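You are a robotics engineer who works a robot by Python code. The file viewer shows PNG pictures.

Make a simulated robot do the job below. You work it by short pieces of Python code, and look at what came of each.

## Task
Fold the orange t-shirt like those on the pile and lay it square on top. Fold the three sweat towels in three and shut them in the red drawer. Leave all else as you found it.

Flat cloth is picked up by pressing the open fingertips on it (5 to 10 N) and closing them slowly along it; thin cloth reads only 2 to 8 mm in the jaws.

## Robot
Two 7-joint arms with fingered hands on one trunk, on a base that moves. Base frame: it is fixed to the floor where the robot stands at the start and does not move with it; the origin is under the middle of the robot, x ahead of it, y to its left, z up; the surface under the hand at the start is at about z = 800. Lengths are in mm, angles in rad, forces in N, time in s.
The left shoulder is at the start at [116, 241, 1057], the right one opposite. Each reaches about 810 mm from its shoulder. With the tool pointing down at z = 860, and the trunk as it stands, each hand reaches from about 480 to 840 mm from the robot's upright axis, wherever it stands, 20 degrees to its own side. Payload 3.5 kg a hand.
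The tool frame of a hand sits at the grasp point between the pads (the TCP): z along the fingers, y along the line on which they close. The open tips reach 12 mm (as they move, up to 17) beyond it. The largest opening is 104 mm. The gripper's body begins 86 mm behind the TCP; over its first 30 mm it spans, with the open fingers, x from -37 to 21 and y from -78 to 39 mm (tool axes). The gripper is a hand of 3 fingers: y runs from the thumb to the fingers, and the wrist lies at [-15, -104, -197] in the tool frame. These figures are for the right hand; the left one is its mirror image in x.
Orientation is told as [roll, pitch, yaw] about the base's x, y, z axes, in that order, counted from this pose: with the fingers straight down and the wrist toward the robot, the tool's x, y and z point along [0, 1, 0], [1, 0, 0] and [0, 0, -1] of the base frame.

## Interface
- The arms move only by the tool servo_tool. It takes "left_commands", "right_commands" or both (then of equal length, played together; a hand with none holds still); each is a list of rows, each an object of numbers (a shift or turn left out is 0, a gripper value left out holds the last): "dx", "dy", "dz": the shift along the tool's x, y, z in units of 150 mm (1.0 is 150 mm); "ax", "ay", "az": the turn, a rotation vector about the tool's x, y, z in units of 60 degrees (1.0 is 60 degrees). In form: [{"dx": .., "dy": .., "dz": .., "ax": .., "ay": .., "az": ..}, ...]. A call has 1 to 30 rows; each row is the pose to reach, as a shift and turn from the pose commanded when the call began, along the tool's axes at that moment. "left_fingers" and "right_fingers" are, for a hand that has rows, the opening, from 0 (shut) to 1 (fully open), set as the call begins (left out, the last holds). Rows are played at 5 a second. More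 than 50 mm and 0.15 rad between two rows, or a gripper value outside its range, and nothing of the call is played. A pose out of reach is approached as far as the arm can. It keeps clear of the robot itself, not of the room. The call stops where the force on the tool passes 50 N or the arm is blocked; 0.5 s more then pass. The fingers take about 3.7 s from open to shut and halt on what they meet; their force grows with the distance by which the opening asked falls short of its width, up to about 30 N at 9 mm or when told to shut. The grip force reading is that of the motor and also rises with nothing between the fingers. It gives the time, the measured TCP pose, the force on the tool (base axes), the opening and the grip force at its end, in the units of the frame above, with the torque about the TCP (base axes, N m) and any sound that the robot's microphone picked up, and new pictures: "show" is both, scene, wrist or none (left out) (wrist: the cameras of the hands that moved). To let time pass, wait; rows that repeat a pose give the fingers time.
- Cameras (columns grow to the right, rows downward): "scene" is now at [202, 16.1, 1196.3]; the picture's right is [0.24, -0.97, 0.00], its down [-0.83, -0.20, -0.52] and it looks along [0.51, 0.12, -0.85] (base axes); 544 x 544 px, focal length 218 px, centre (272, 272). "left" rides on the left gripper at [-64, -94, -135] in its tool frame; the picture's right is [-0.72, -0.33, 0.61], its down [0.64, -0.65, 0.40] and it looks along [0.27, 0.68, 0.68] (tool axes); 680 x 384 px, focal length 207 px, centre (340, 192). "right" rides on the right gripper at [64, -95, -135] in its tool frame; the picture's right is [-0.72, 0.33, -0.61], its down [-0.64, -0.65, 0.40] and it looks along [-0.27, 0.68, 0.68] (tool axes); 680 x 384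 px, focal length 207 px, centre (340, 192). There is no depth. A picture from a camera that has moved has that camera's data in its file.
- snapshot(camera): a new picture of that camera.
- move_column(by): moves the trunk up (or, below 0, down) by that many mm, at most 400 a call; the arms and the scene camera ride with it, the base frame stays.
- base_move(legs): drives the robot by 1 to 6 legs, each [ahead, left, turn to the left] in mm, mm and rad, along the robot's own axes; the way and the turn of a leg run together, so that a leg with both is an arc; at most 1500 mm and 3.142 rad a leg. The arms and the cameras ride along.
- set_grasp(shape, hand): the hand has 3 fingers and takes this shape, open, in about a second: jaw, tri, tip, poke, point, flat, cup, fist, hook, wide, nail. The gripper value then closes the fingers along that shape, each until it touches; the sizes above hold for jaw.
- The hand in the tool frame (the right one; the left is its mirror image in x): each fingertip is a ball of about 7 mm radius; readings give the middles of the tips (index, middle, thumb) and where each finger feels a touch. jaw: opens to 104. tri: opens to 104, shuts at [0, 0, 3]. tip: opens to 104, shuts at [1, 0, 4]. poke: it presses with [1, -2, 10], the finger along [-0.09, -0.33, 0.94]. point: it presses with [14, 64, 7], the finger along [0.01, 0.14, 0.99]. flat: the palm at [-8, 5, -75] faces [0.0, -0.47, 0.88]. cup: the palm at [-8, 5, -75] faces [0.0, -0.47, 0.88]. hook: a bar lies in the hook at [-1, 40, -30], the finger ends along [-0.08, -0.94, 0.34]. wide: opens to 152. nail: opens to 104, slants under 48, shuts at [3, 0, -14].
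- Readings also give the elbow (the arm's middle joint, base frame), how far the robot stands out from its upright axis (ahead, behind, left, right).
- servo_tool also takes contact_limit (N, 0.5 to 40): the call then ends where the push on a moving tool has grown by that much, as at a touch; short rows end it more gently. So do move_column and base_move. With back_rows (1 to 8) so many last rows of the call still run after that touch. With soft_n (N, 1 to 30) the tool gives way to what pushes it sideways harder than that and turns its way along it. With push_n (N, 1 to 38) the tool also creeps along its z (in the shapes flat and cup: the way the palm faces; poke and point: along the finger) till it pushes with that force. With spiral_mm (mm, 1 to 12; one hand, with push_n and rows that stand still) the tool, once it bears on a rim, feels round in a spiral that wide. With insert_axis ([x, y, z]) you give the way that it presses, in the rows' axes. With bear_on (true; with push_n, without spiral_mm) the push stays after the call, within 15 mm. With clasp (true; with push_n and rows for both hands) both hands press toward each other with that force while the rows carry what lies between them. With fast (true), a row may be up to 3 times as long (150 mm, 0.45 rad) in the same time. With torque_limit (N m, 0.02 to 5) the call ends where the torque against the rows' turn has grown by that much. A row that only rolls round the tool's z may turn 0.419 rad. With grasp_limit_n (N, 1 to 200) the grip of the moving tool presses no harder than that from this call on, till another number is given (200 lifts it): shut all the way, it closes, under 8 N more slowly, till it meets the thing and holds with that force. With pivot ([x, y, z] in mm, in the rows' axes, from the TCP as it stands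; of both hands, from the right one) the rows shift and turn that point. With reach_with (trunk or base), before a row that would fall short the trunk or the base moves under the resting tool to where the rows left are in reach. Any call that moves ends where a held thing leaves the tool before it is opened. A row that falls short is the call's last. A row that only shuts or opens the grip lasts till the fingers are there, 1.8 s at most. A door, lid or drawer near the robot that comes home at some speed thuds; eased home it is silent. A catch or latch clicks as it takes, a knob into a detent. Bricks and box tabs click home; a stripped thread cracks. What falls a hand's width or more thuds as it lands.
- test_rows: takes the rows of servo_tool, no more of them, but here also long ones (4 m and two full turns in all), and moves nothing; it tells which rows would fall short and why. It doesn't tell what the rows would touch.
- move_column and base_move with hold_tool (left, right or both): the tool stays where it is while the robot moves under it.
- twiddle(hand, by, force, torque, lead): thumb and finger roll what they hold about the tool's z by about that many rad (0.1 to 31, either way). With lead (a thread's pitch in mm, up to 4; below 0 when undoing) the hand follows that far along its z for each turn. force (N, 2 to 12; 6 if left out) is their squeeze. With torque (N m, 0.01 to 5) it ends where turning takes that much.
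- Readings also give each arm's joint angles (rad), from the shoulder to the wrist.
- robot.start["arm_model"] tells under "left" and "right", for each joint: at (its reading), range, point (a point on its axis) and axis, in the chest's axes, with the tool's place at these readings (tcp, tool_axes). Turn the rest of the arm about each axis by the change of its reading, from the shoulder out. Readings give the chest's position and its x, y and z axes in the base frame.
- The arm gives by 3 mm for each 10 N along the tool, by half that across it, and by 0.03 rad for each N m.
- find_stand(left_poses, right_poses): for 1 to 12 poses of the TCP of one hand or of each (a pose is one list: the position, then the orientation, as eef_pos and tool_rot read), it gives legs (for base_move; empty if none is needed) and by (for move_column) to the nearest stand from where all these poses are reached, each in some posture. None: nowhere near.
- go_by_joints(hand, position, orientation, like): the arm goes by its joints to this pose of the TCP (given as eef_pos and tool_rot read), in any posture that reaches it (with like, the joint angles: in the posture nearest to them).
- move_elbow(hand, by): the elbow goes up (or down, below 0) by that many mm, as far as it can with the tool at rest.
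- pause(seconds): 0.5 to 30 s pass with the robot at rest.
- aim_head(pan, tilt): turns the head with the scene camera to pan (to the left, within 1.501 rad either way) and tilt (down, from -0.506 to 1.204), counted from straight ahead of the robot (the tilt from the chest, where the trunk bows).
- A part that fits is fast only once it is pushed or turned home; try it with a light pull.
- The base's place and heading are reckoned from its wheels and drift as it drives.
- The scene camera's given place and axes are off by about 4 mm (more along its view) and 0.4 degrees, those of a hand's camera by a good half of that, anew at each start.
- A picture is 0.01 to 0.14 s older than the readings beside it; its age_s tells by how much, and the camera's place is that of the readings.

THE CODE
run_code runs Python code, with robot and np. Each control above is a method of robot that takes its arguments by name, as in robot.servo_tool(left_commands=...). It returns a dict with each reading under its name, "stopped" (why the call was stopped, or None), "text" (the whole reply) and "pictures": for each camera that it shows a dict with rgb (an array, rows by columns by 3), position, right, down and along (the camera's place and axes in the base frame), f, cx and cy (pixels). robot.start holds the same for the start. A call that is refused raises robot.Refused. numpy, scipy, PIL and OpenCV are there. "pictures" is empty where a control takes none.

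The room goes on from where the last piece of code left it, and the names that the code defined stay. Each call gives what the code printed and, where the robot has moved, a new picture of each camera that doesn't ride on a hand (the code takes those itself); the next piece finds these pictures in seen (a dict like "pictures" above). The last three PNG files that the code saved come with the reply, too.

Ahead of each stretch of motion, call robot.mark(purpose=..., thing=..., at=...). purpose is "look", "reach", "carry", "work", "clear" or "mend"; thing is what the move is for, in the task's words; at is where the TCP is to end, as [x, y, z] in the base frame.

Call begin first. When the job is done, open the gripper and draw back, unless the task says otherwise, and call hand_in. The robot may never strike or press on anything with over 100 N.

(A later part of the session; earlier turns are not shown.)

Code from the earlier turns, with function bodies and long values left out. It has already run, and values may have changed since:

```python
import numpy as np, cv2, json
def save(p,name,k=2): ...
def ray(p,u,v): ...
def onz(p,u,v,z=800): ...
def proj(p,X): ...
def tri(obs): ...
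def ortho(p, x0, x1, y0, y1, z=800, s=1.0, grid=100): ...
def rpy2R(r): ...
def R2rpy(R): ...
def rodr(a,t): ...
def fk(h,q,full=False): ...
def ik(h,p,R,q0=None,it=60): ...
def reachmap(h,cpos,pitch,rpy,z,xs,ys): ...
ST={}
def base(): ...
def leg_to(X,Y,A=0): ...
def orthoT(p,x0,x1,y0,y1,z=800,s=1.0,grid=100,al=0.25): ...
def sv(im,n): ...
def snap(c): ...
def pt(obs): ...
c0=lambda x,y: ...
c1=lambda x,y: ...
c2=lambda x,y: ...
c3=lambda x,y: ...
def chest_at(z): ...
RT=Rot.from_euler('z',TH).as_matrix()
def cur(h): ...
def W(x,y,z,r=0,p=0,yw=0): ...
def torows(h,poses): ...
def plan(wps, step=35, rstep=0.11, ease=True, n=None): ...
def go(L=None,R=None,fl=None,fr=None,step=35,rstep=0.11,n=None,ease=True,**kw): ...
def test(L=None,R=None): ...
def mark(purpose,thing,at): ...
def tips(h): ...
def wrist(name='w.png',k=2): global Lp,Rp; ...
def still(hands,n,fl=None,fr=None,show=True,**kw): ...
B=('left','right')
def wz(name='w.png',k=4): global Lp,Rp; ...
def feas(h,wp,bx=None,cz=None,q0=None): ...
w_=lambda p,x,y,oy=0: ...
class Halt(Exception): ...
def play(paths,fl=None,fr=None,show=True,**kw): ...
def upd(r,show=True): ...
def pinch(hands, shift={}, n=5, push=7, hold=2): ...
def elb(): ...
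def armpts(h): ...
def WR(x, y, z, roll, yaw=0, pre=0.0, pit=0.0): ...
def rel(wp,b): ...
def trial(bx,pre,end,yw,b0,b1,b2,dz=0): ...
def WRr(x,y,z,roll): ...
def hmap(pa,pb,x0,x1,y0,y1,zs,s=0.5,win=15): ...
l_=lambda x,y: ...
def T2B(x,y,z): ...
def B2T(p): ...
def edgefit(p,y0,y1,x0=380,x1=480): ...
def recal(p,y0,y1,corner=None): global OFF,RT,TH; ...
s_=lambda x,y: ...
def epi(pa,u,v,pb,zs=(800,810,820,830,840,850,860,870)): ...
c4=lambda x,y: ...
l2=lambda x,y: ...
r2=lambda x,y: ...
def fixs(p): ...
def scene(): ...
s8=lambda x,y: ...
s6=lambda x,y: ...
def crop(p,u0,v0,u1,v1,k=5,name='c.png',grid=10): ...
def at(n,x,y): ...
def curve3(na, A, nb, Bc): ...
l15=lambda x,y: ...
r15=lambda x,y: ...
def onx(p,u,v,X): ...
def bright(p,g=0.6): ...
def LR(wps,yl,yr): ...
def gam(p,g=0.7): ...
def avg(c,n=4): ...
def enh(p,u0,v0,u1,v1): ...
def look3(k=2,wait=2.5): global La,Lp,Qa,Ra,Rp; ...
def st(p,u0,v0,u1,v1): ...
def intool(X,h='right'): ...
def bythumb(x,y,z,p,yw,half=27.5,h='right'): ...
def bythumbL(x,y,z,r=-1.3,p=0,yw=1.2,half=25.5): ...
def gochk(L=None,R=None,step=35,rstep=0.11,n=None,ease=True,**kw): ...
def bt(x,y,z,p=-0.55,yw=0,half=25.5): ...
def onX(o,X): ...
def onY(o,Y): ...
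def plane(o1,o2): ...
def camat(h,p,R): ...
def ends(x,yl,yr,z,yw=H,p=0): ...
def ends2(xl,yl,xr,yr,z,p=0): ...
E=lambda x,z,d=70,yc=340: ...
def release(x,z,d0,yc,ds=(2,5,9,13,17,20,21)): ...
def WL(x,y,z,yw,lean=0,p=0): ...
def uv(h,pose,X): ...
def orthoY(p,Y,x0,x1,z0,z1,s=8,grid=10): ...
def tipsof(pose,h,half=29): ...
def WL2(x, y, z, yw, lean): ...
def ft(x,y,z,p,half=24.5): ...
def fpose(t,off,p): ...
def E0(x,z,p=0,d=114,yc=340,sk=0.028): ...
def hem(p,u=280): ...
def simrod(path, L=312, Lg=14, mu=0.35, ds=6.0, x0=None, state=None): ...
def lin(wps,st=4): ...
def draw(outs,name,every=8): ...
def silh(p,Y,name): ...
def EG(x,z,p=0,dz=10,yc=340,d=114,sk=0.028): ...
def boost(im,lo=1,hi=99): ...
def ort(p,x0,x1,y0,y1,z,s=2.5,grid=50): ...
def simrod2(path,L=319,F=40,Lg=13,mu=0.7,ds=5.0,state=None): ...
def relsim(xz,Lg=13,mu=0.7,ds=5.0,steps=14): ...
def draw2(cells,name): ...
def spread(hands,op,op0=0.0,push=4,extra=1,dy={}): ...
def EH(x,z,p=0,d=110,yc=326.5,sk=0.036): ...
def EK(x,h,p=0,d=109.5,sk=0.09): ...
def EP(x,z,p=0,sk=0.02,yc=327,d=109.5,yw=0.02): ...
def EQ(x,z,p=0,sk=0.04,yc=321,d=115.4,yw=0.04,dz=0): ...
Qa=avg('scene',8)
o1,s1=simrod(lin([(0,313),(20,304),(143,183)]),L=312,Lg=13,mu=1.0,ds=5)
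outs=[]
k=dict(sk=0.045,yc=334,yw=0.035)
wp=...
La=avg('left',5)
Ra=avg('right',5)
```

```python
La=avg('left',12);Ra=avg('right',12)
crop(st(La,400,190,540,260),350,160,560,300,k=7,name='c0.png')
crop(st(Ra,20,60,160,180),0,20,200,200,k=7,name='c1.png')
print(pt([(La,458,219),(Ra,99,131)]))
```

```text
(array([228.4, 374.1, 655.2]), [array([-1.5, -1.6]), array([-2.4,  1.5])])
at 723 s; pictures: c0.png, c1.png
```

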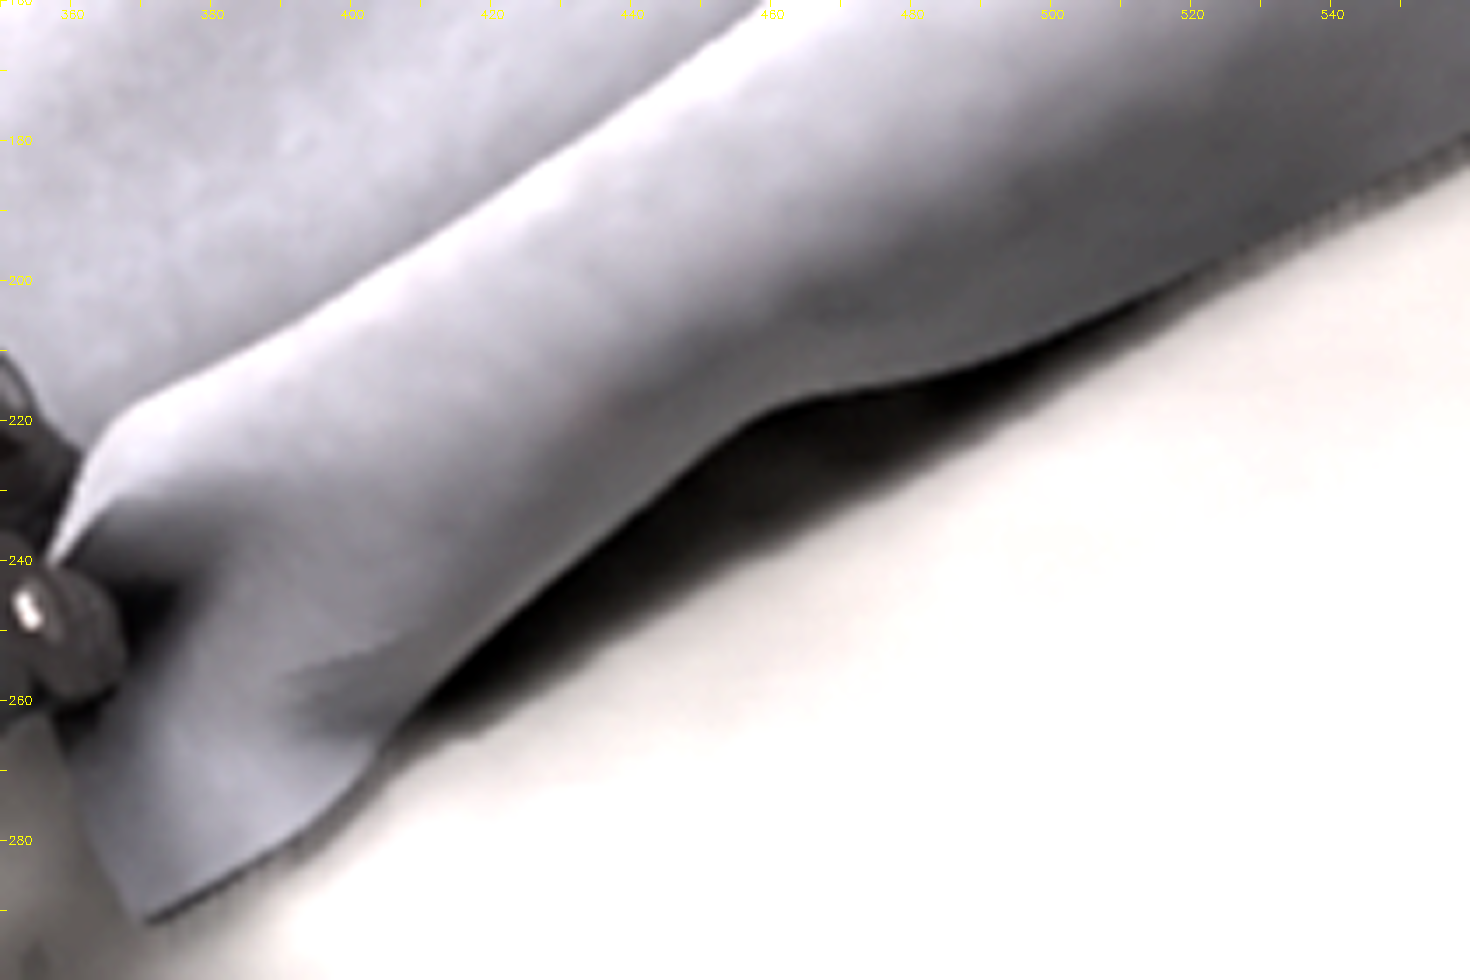

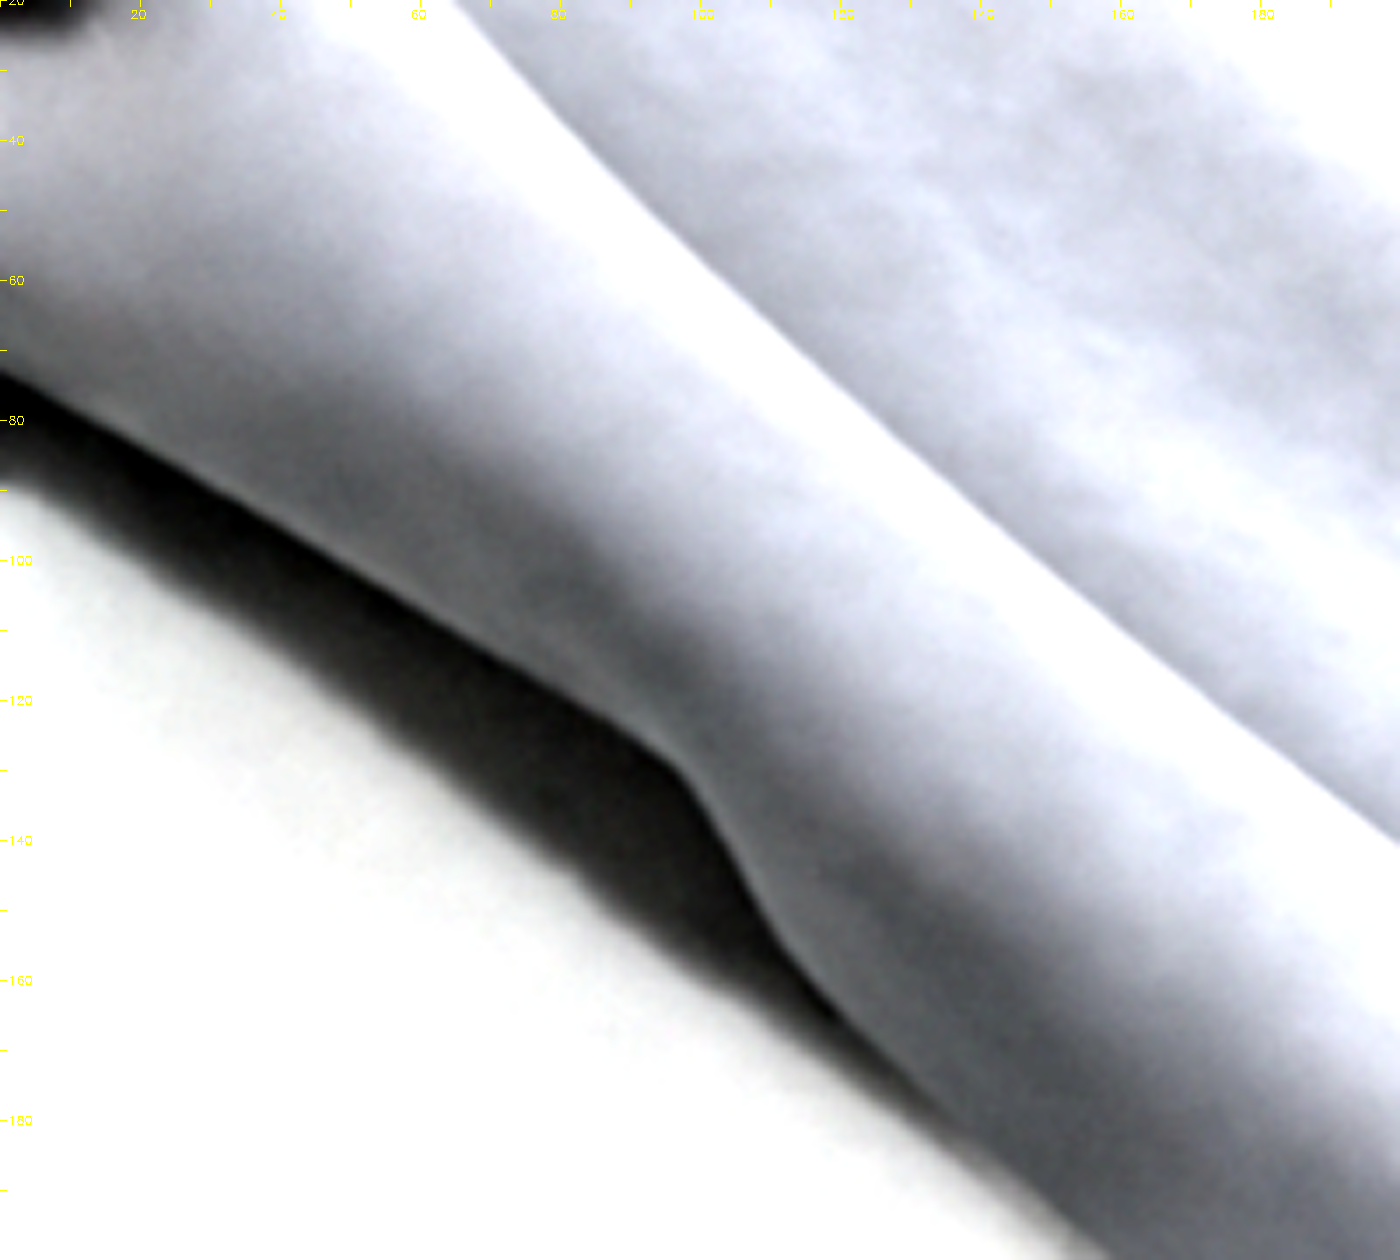

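```python
k=dict(sk=0.045,yc=333.5,yw=0.035)
l,r=EQ(272,680,0,d=119,**k)
gochk([l],[r],step=5,contact_limit=4)
mark('clear','grey sweat towel',(240,334,712))
wp=[EQ(273,682,0,d=119,**k),EQ(273,692,0,d=119,**k),EQ(268,710,0.03,d=119,**k)]
gochk([w[0] for w in wp],[w[1] for w in wp],step=7,fl=0.28,fr=0.28)
mark('reach','grey sweat towel',(240,334,712))
l,r=EQ(240,712,0.05,d=116,**k)
gochk([l],[r],step=15)
look3(wait=0.5)
La=avg('left',5);Ra=avg('right',5)
sv(np.vstack([ort(q,150,350,150,510,658,s=3.2,grid=25) for q in (La,Ra)]),'o.png')
```

```text
t 724.2 | l [266.9 452.  679.5] [0.   0.   0.04] F[-0.5, -0.8, 0.8] gap 0.0 gf 30 | r [278.  214.5 680. ] [0.   0.   0.04] F[-0.1, 0.9, 0.6] gap 4.4 gf 30 {'stops so far': 1}
t 725.9 | l [263.2 452.5 710.2] [-0.01  0.02  0.03] F[0.3, -0.7, 0.1] gap 30.6 gf 0 | r [272.9 214.3 710.3] [0.   0.02 0.03] F[0.7, -0.1, -0.5] gap 30.8 gf 0 {'stops so far': 1}
t 726.7 | l [234.1 450.8 712. ] [0.01 0.05 0.03] F[0.1, -0.9, 0.4] gap 30.6 gf 0 | r [245.1 217.3 712.5] [-0.    0.05  0.04] F[0.5, -0.1, 0.0] gap 30.6 gf 0 {'stops so far': 1}
at 727 s; pictures: scene, w.png, o.png
```

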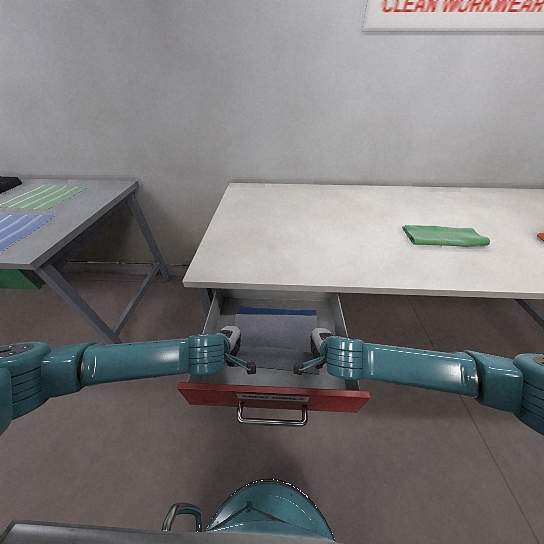

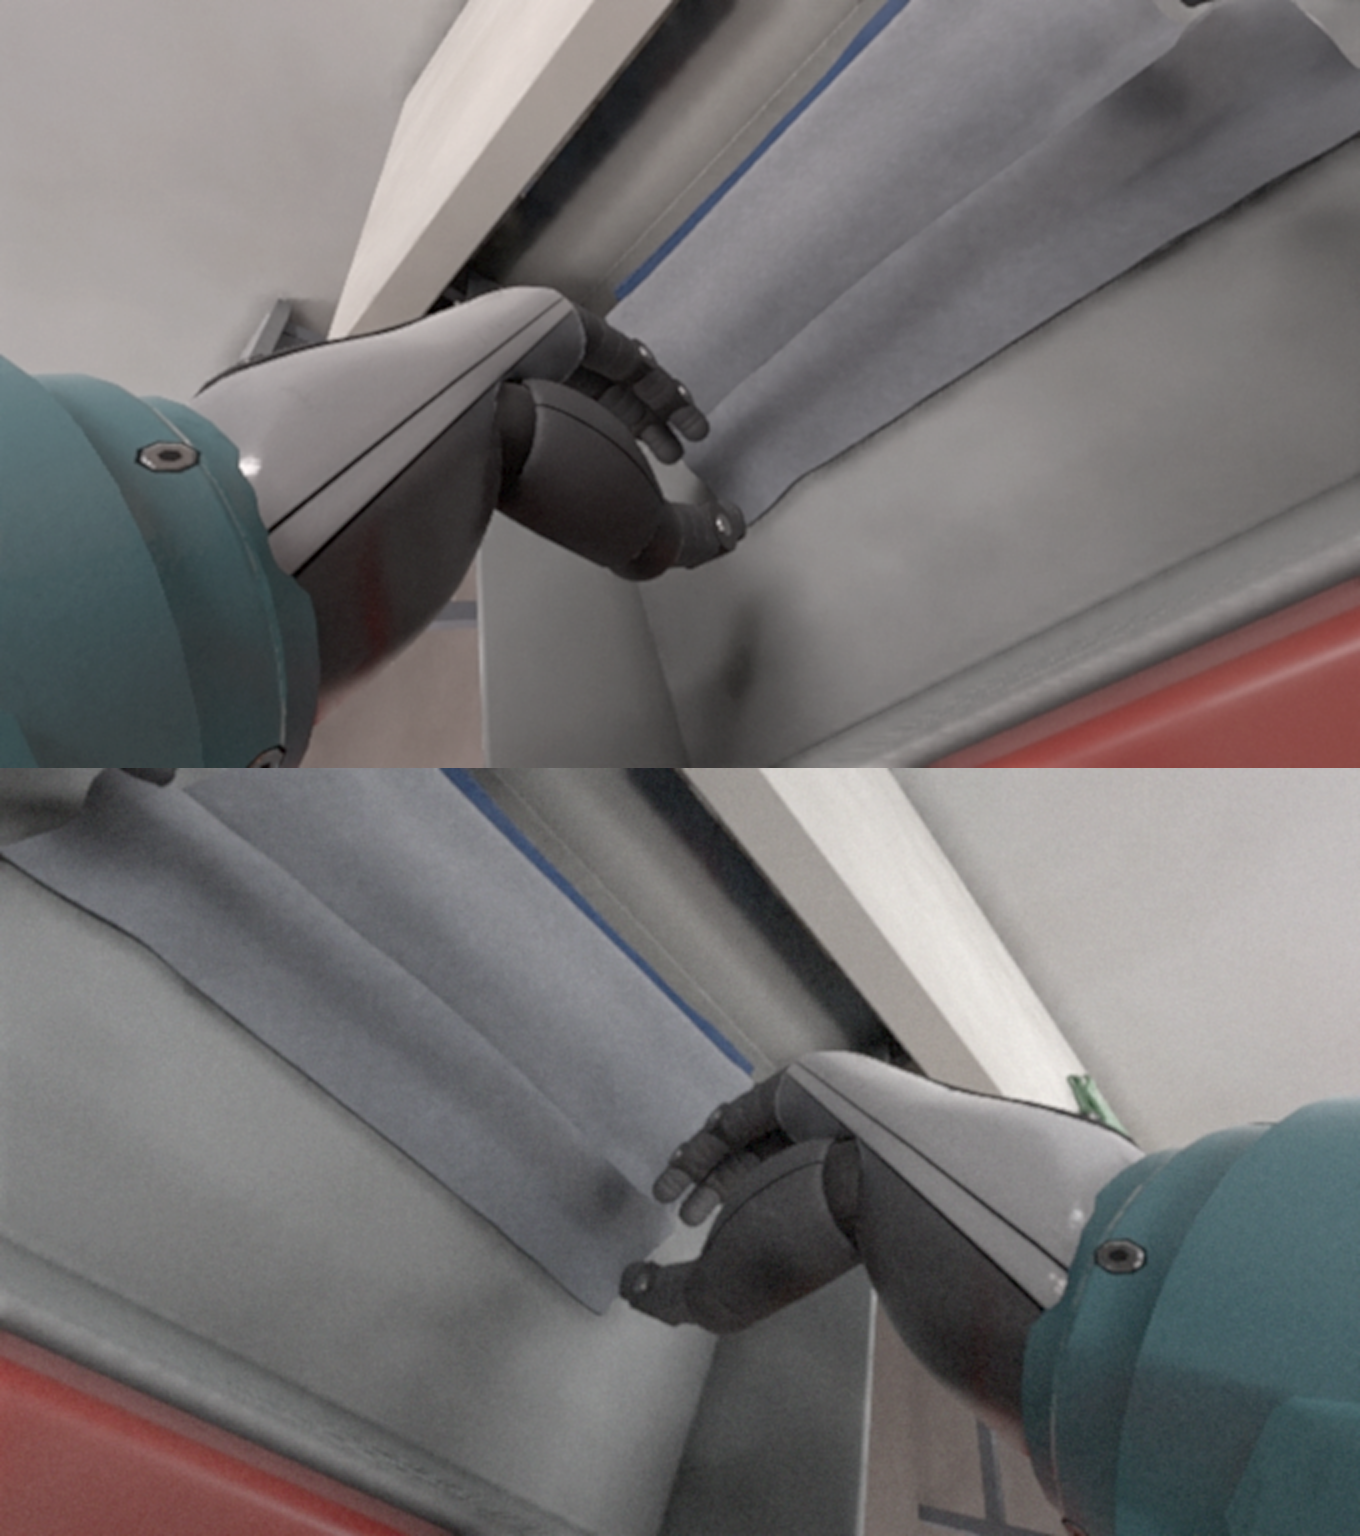

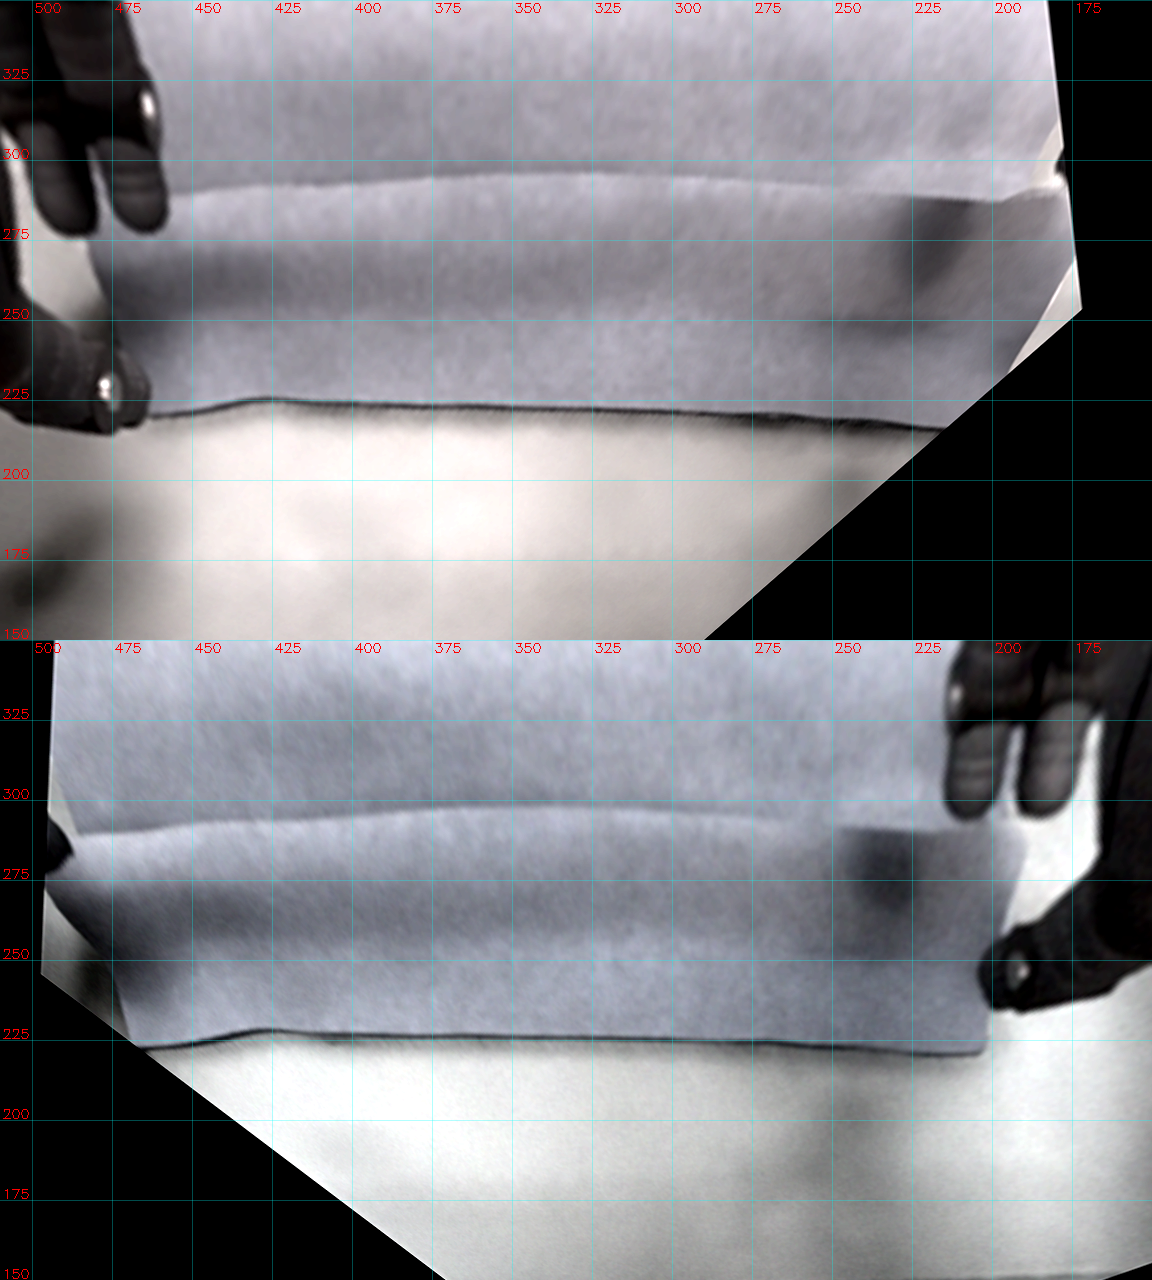

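```python
mark('reach','grey sweat towel',(241,335,669))
gochk([W(240.5,447,692,0,0,0),W(240.5,447,672,0,-0.01,0)],[W(241.5,223,692,0,0,0),W(241.5,223,672,0,-0.01,0)],step=9,fl=0.24,fr=0.24)
still(B,5,push_n=7)
print(tips('left').round(0),tips('right').round(0))
La=avg('left',4);Ra=avg('right',4)
sv(np.vstack([ort(q,150,350,150,510,658,s=3.2,grid=25) for q in (La,Ra)]),'o.png')
```

```text
t 728.6 | l [240.8 445.7 673.3] [ 0.   -0.01  0.  ] F[0.9, 0.6, 4.7] gap 23.2 gf 0 | r [240.8 223.8 671.2] [ 0. -0.  0.] F[0.2, 0.3, 0.5] gap 24.4 gf 0 {'stops so far': 1}
t 730.2 | l [240.7 445.7 672.7] [ 0.   -0.01  0.  ] F[0.2, -0.3, 6.0] gap 23.7 gf 0 | r [242.  223.8 668.5] [ 0.   -0.01  0.  ] F[-0.7, 0.0, 6.6] gap 25.1 gf 0 {'stops so far': 1}
[[259. 439. 669.]
 [260. 457. 668.]
 [221. 446. 669.]] [[261. 230. 665.]
 [262. 213. 664.]
 [221. 224. 666.]]
at 730 s; pictures: scene, o.png
```

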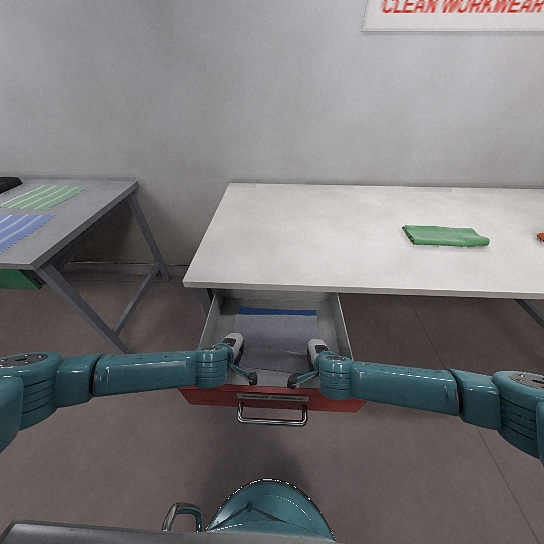

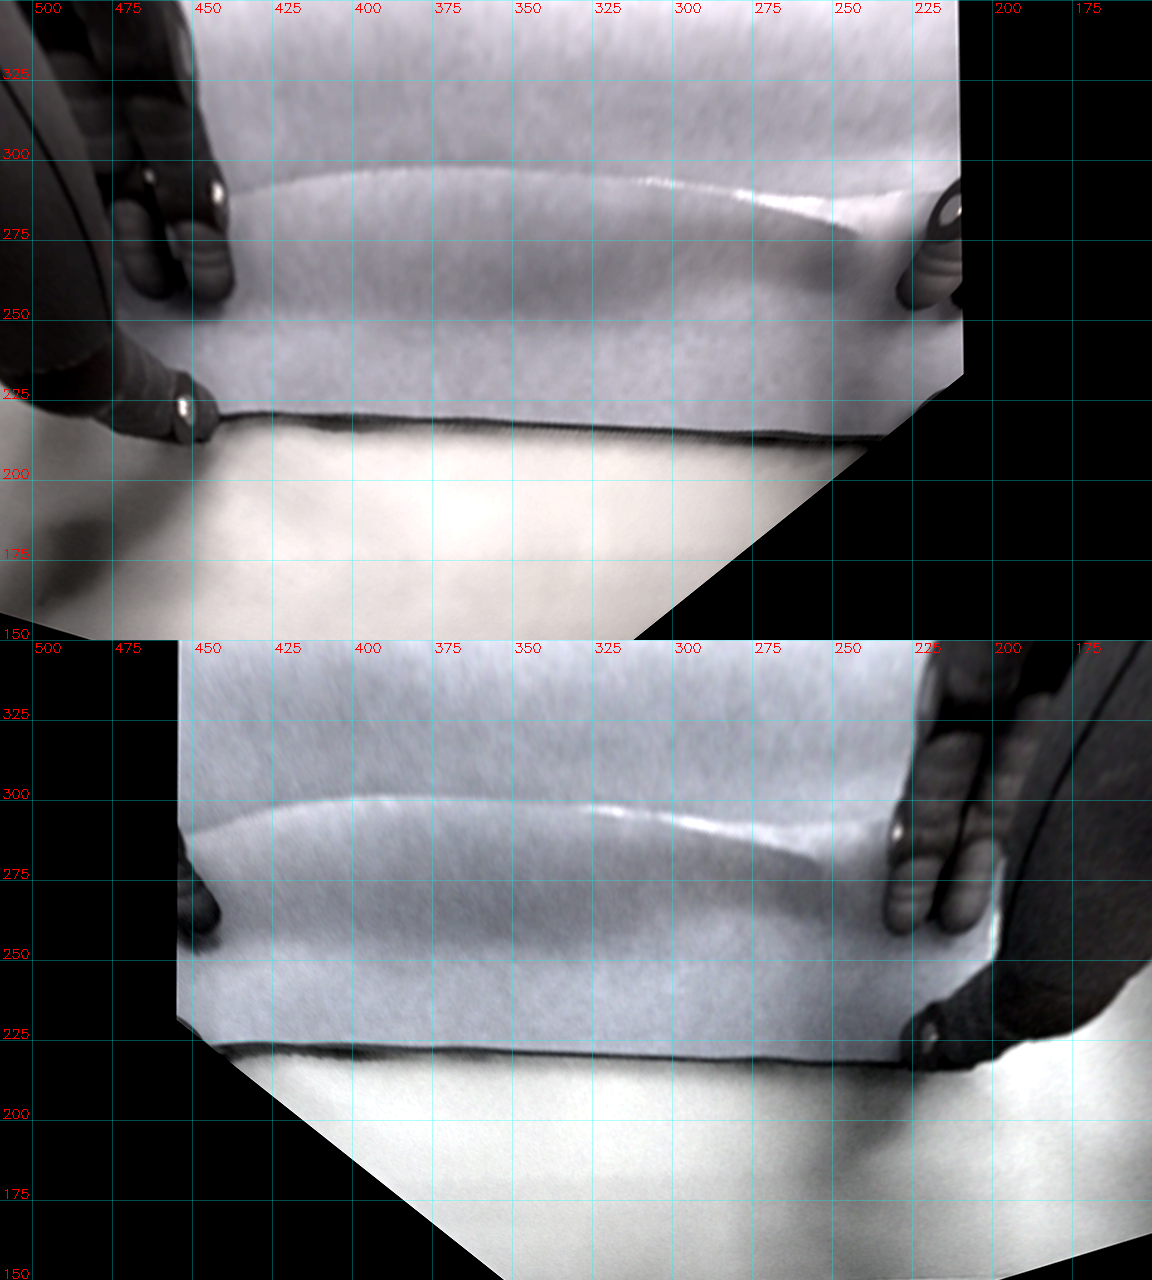

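```python
print(ST['left_touch'],ST['right_touch'],ST['left_fingertips'],ST['right_fingertips'])
print([k for k in ST.keys()])
print(ST.get('left_ft_torque'),ST.get('right_ft_torque'))
La=avg('left',8)
crop(st(La,345,190,430,270),305,170,445,290,k=9,name='c0.png')
```

```text
[[-7.5, 5.9, -6.5], [7.1, 2.6, -3.6], [-1.7, -4.1, -6.9]] [None, None, [2.5, -26.9, 12.5]] [[-6.3, 18.6, 3.8], [11.5, 18.8, 5.1], [0.4, -19.6, 3.7]] [[5.7, 19.3, 3.8], [-11.0, 19.5, 4.2], [-0.1, -20.6, 2.7]]
['stopped', 'time_s', 'left_eef_pos', 'left_tool_rot', 'left_ft_force', 'left_wrist_torque', 'left_finger_gap', 'left_finger_force', 'left_shape', 'left_fingertips', 'left_joint angles', 'left_elbow', 'right_eef_pos', 'right_tool_rot', 'right_ft_force', 'right_wrist_torque', 'right_finger_gap', 'right_finger_force', 'right_shape', 'right_fingertips', 'right_joint angles', 'right_elbow', 'trunk travel left (down, up)', 'robot x, y, heading', 'stands out', 'chest position', 'chest axes', 'head pan, tilt', 'arm_model', "left joints allow a turn about the tool's z of", "right joints allow a turn about the tool's z of", 'left_mean force', 'right_mean force', 'left hand out of reach, approached as far as the arm can', 'right hand out of reach, approached as far as the arm can', 'right_touch', 'stopped in row 3 (right hand)', 'the right forearm leant on something, up to 26 N', 'stops so far', 'stopped in row 12 (right hand)', 'the right forearm leant on something, up to 5 N', 'left_touch', 'stopped in row 4 (left hand)', 'stopped in row 5 (right hand)']
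None None
at 730 s; pictures: c0.png
```

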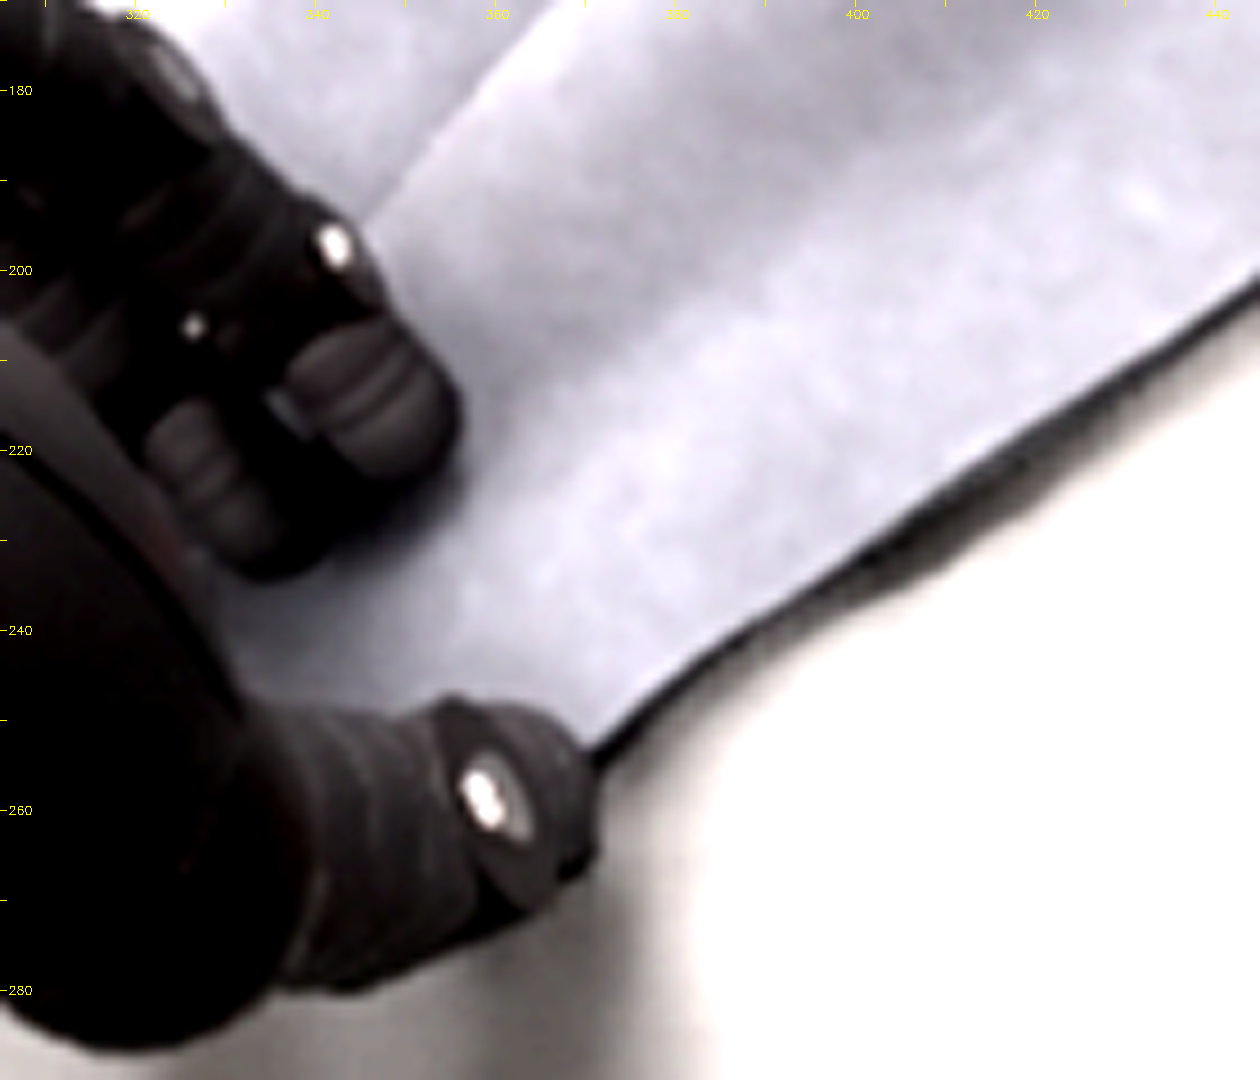

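```python
r=upd(robot.pause(seconds=0.6))
for h in B:
    F=np.array(r[h+'_ft_force']);T=np.array(r[h+'_wrist_torque'])
    Ft=RT.T@F;Tt=RT.T@T
    print(h,Ft.round(1),Tt.round(3),'contact x,y',round(-Tt[1]/Ft[2]*1000,1),round(Tt[0]/Ft[2]*1000,1))
print(r['text'][:1500])
```

```text
t 730.8 | l [241.1 445.8 672.6] [ 0.   -0.01  0.  ] F[-0.3, 1.4, 6.7] gap 23.9 gf 0 | r [241.8 224.  668.7] [ 0.   -0.01  0.  ] F[-1.1, 0.1, 6.7] gap 24.4 gf 0 {'stops so far': 1}
left [-0.8  1.2  6.7] [ 0.019 -0.1    0.03 ] contact x,y 14.9 2.9
right [-1.1 -0.3  6.7] [-0.04 -0.06 -0.01] contact x,y 8.9 -6.0
time_s: 730.8
left_eef_pos: [378.6, 319.8, 672.6]
left_tool_rot: [0.002, -0.009, -0.382]
left_ft_force: [-0.3, 1.4, 6.7]
left_mean force: [0.08, 0.72, 6.5]
left_wrist_torque: [-0.02, -0.1, 0.03]
left_finger_gap: 23.9
left_finger_force: 0.1
left_shape: jaw
left_fingertips: [[-6.2, 18.4, 3.6], [9.8, 19.7, 3.8], [0.4, -19.6, 3.7]]
left_joint angles: [0.953, 0.586, -1.571, 1.792, 0.133, -1.199, 1.51]
left_elbow: [293.0, 638.0, 958.0]
right_eef_pos: [295.6, 114.1, 668.7]
right_tool_rot: [0.002, -0.014, -0.386]
right_ft_force: [-1.1, 0.1, 6.7]
right_mean force: [-0.88, 0.07, 6.53]
right_wrist_torque: [-0.06, -0.04, -0.01]
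right_finger_gap: 24.4
right_finger_force: 0.0
right_shape: jaw
right_fingertips: [[5.5, 19.8, 4.2], [-11.0, 19.5, 4.2], [0.4, -20.0, 2.8]]
right_joint angles: [0.981, 0.541, -1.628, 1.773, 0.126, -1.239, 1.597]
right_elbow: [31.0, -70.0, 958.0]
trunk travel left (down, up): [-246.0, 508.0]
robot x, y, heading: [-99.8, 375.5, -0.365]
stands out: [520.0, 240.0, 440.0, 430.0]
chest position: [-38.7, 354.2, 1152.3]
chest axes: [[0.9199, -0.3517, -0.1736], [0.3571, 0.9341, 0.0], [0.1622, -0.062, 0.9848]]
head pan, tilt: [0.052, 0.75]
stops so far: 1
at 731 s; pictures: scene
```

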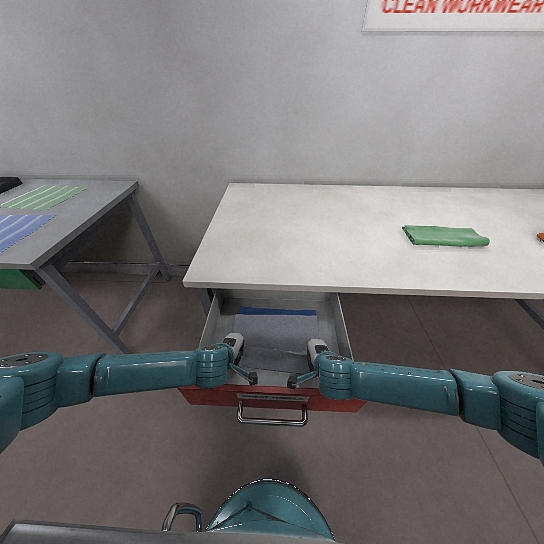

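```python
mark('mend','grey sweat towel',(235,446,669))
gochk([W(240.5,446,679,0,-0.01,0),W(235.5,446,679,0,-0.01,0),W(235,446,672,0,-0.01,0)],None,step=4,fl=0.18)
still(['left'],5,push_n=7)
print(tips('left').round(0),RT.T@np.array(ST['left_wrist_torque']))
La=avg('left',4)
sv(ort(La,150,350,150,510,658,s=3.2,grid=25),'o.png')
```

```text
t 732.4 | STOPPED: stopped in row 3 (left hand): the held thing left the tool; the commanded pose is now the measured one | l [238.9 446.4 676. ] [-0. -0. -0.] F[0.2, -0.5, 0.7] gap 19.1 gf 0 | r [242.  224.  669.6] [ 0.   -0.01  0.  ] F[0.0, 0.6, 1.6] gap 25.8 gf 0 {'stops so far': 1, 'stopped in row 3 (left hand)': 'the held thing left the tool; the commanded pose is now the measured one'}
Traceback (most recent call last):
  File "code311", line 2, in <module>
    gochk([W(240.5,446,679,0,-0.01,0),W(235.5,446,679,0,-0.01,0),W(235,446,672,0,-0.01,0)],None,step=4,fl=0.18)
    ~~~~~^^^^^^^^^^^^^^^^^^^^^^^^^^^^^^^^^^^^^^^^^^^^^^^^^^^^^^^^^^^^^^^^^^^^^^^^^^^^^^^^^^^^^^^^^^^^^^^^^^^^^^
  File "code160", line 9, in gochk
    return play(P,**kw)
  File "code23", line 12, in play
    if bad and not kw.get('contact_limit'): raise Halt(str(r['stopped']))
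                                            ^^^^^^^^^^^^^^^^^^^^^^^^^^^^^
Halt: stopped in row 3 (left hand): the held thing left the tool; the commanded pose is now the measured one
at 732 s; pictures: scene
```

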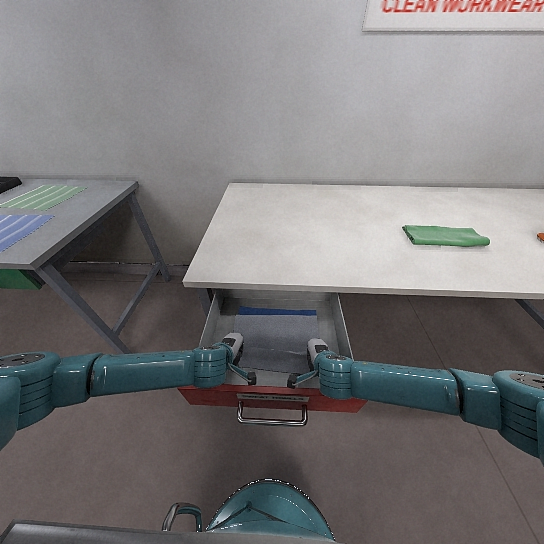

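```python
gochk([W(235,446,676,0,-0.01,0),W(234.5,446,672,0,-0.01,0)],None,step=3)
still(B,5,push_n=7)
print(tips('left').round(0),RT.T@np.array(ST['left_wrist_torque']))
La=avg('left',4)
sv(ort(La,150,350,150,510,658,s=3.2,grid=25),'o.png')
```

```text
t 733.9 | l [235.  446.1 672.7] [-0.   -0.02 -0.  ] F[0.5, -0.4, 2.6] gap 19.6 gf 0 | r [242.1 224.  669.3] [ 0.   -0.01  0.  ] F[0.3, 0.3, 2.0] gap 25.5 gf 0 {'stops so far': 1}
t 735.1 | l [235.1 446.2 671. ] [-0.   -0.02 -0.  ] F[0.9, 0.7, 7.0] gap 19.1 gf 0 | r [242.7 224.1 668.6] [ 0.   -0.01 -0.  ] F[-0.8, 0.1, 7.0] gap 24.4 gf 0 {'stops so far': 1}
[[251. 441. 667.]
 [251. 457. 667.]
 [217. 447. 668.]] [ 0.03738192 -0.03876328  0.03      ]
at 735 s; pictures: scene, o.png
```

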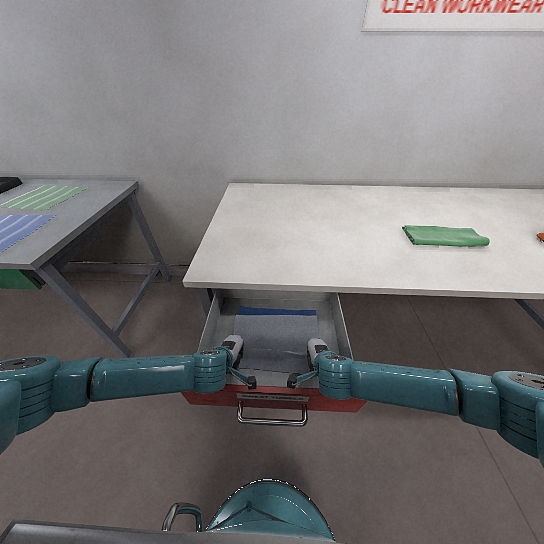

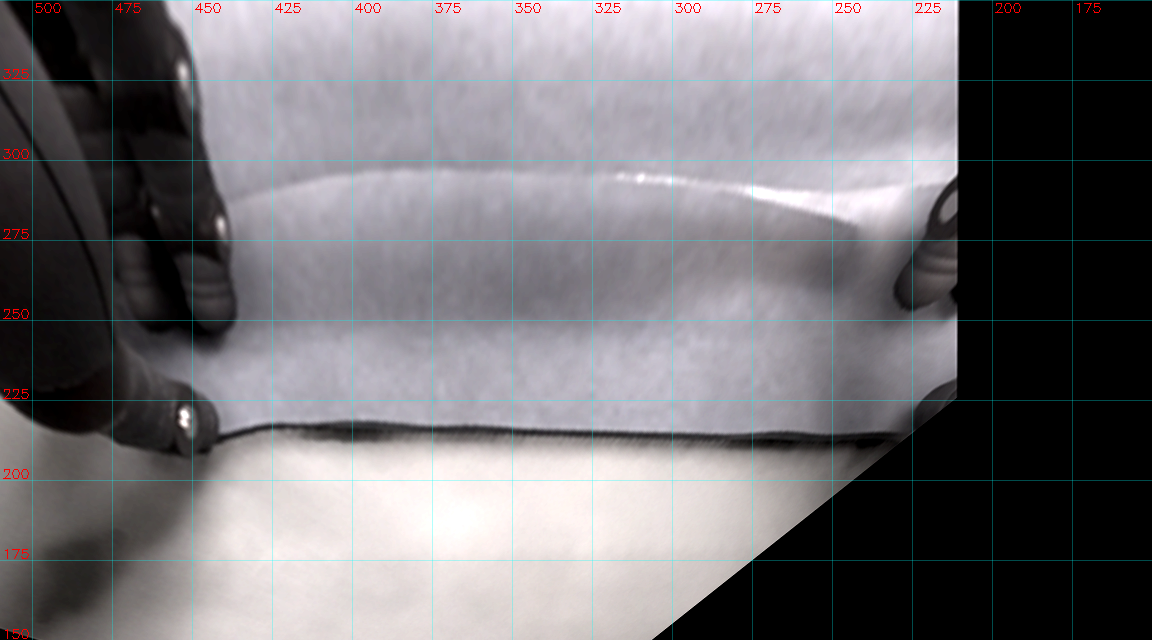

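```python
pinch(B,{},n=5,push=7,hold=1)
still(B,1)
pl,pr=cur('left')[0],cur('right')[0]
mark('work','grey sweat towel',(236,335,730))
gochk([W(pl[0]-1,pl[1]-0.5,690,0,0.0,0.01),W(231,pl[1]-1,730,0,0.0,0.02)],[W(pr[0]-1,pr[1]+0.5,690,0,0.0,0.01),W(241,pr[1]+1,730,0,0.0,0.02)],step=12)
look3(wait=0.5)
La=avg('left',5);Ra=avg('right',5)
sv(np.vstack([ort(q,200,460,150,510,676,s=2.6,grid=50) for q in (La,Ra)]),'o.png')
```

```text
t 738.0 | l [235.5 445.1 669. ] [-0.   -0.02 -0.  ] F[1.3, -0.7, 6.7] gap 0.0 gf 30 | r [242.7 224.4 667.4] [ 0.   -0.01  0.  ] F[-0.3, 0.9, 6.5] gap 0.0 gf 30 {'stops so far': 1}
t 738.3 | l [235.5 445.1 669. ] [-0.   -0.02 -0.  ] F[1.2, -0.8, 6.8] gap 0.0 gf 30 | r [242.6 224.4 667.4] [ 0.   -0.01  0.  ] F[-0.4, 0.7, 6.3] gap 0.0 gf 30 {'stops so far': 1}
t 740.4 | l [230.9 445.2 726.6] [0.   0.01 0.02] F[0.0, -0.5, 0.1] gap 0.0 gf 3 | r [240.5 224.7 726.6] [ 0.   -0.    0.02] F[0.4, 0.1, -0.5] gap 0.0 gf 2 {'stops so far': 1}
at 741 s; pictures: scene, w.png, o.png
```

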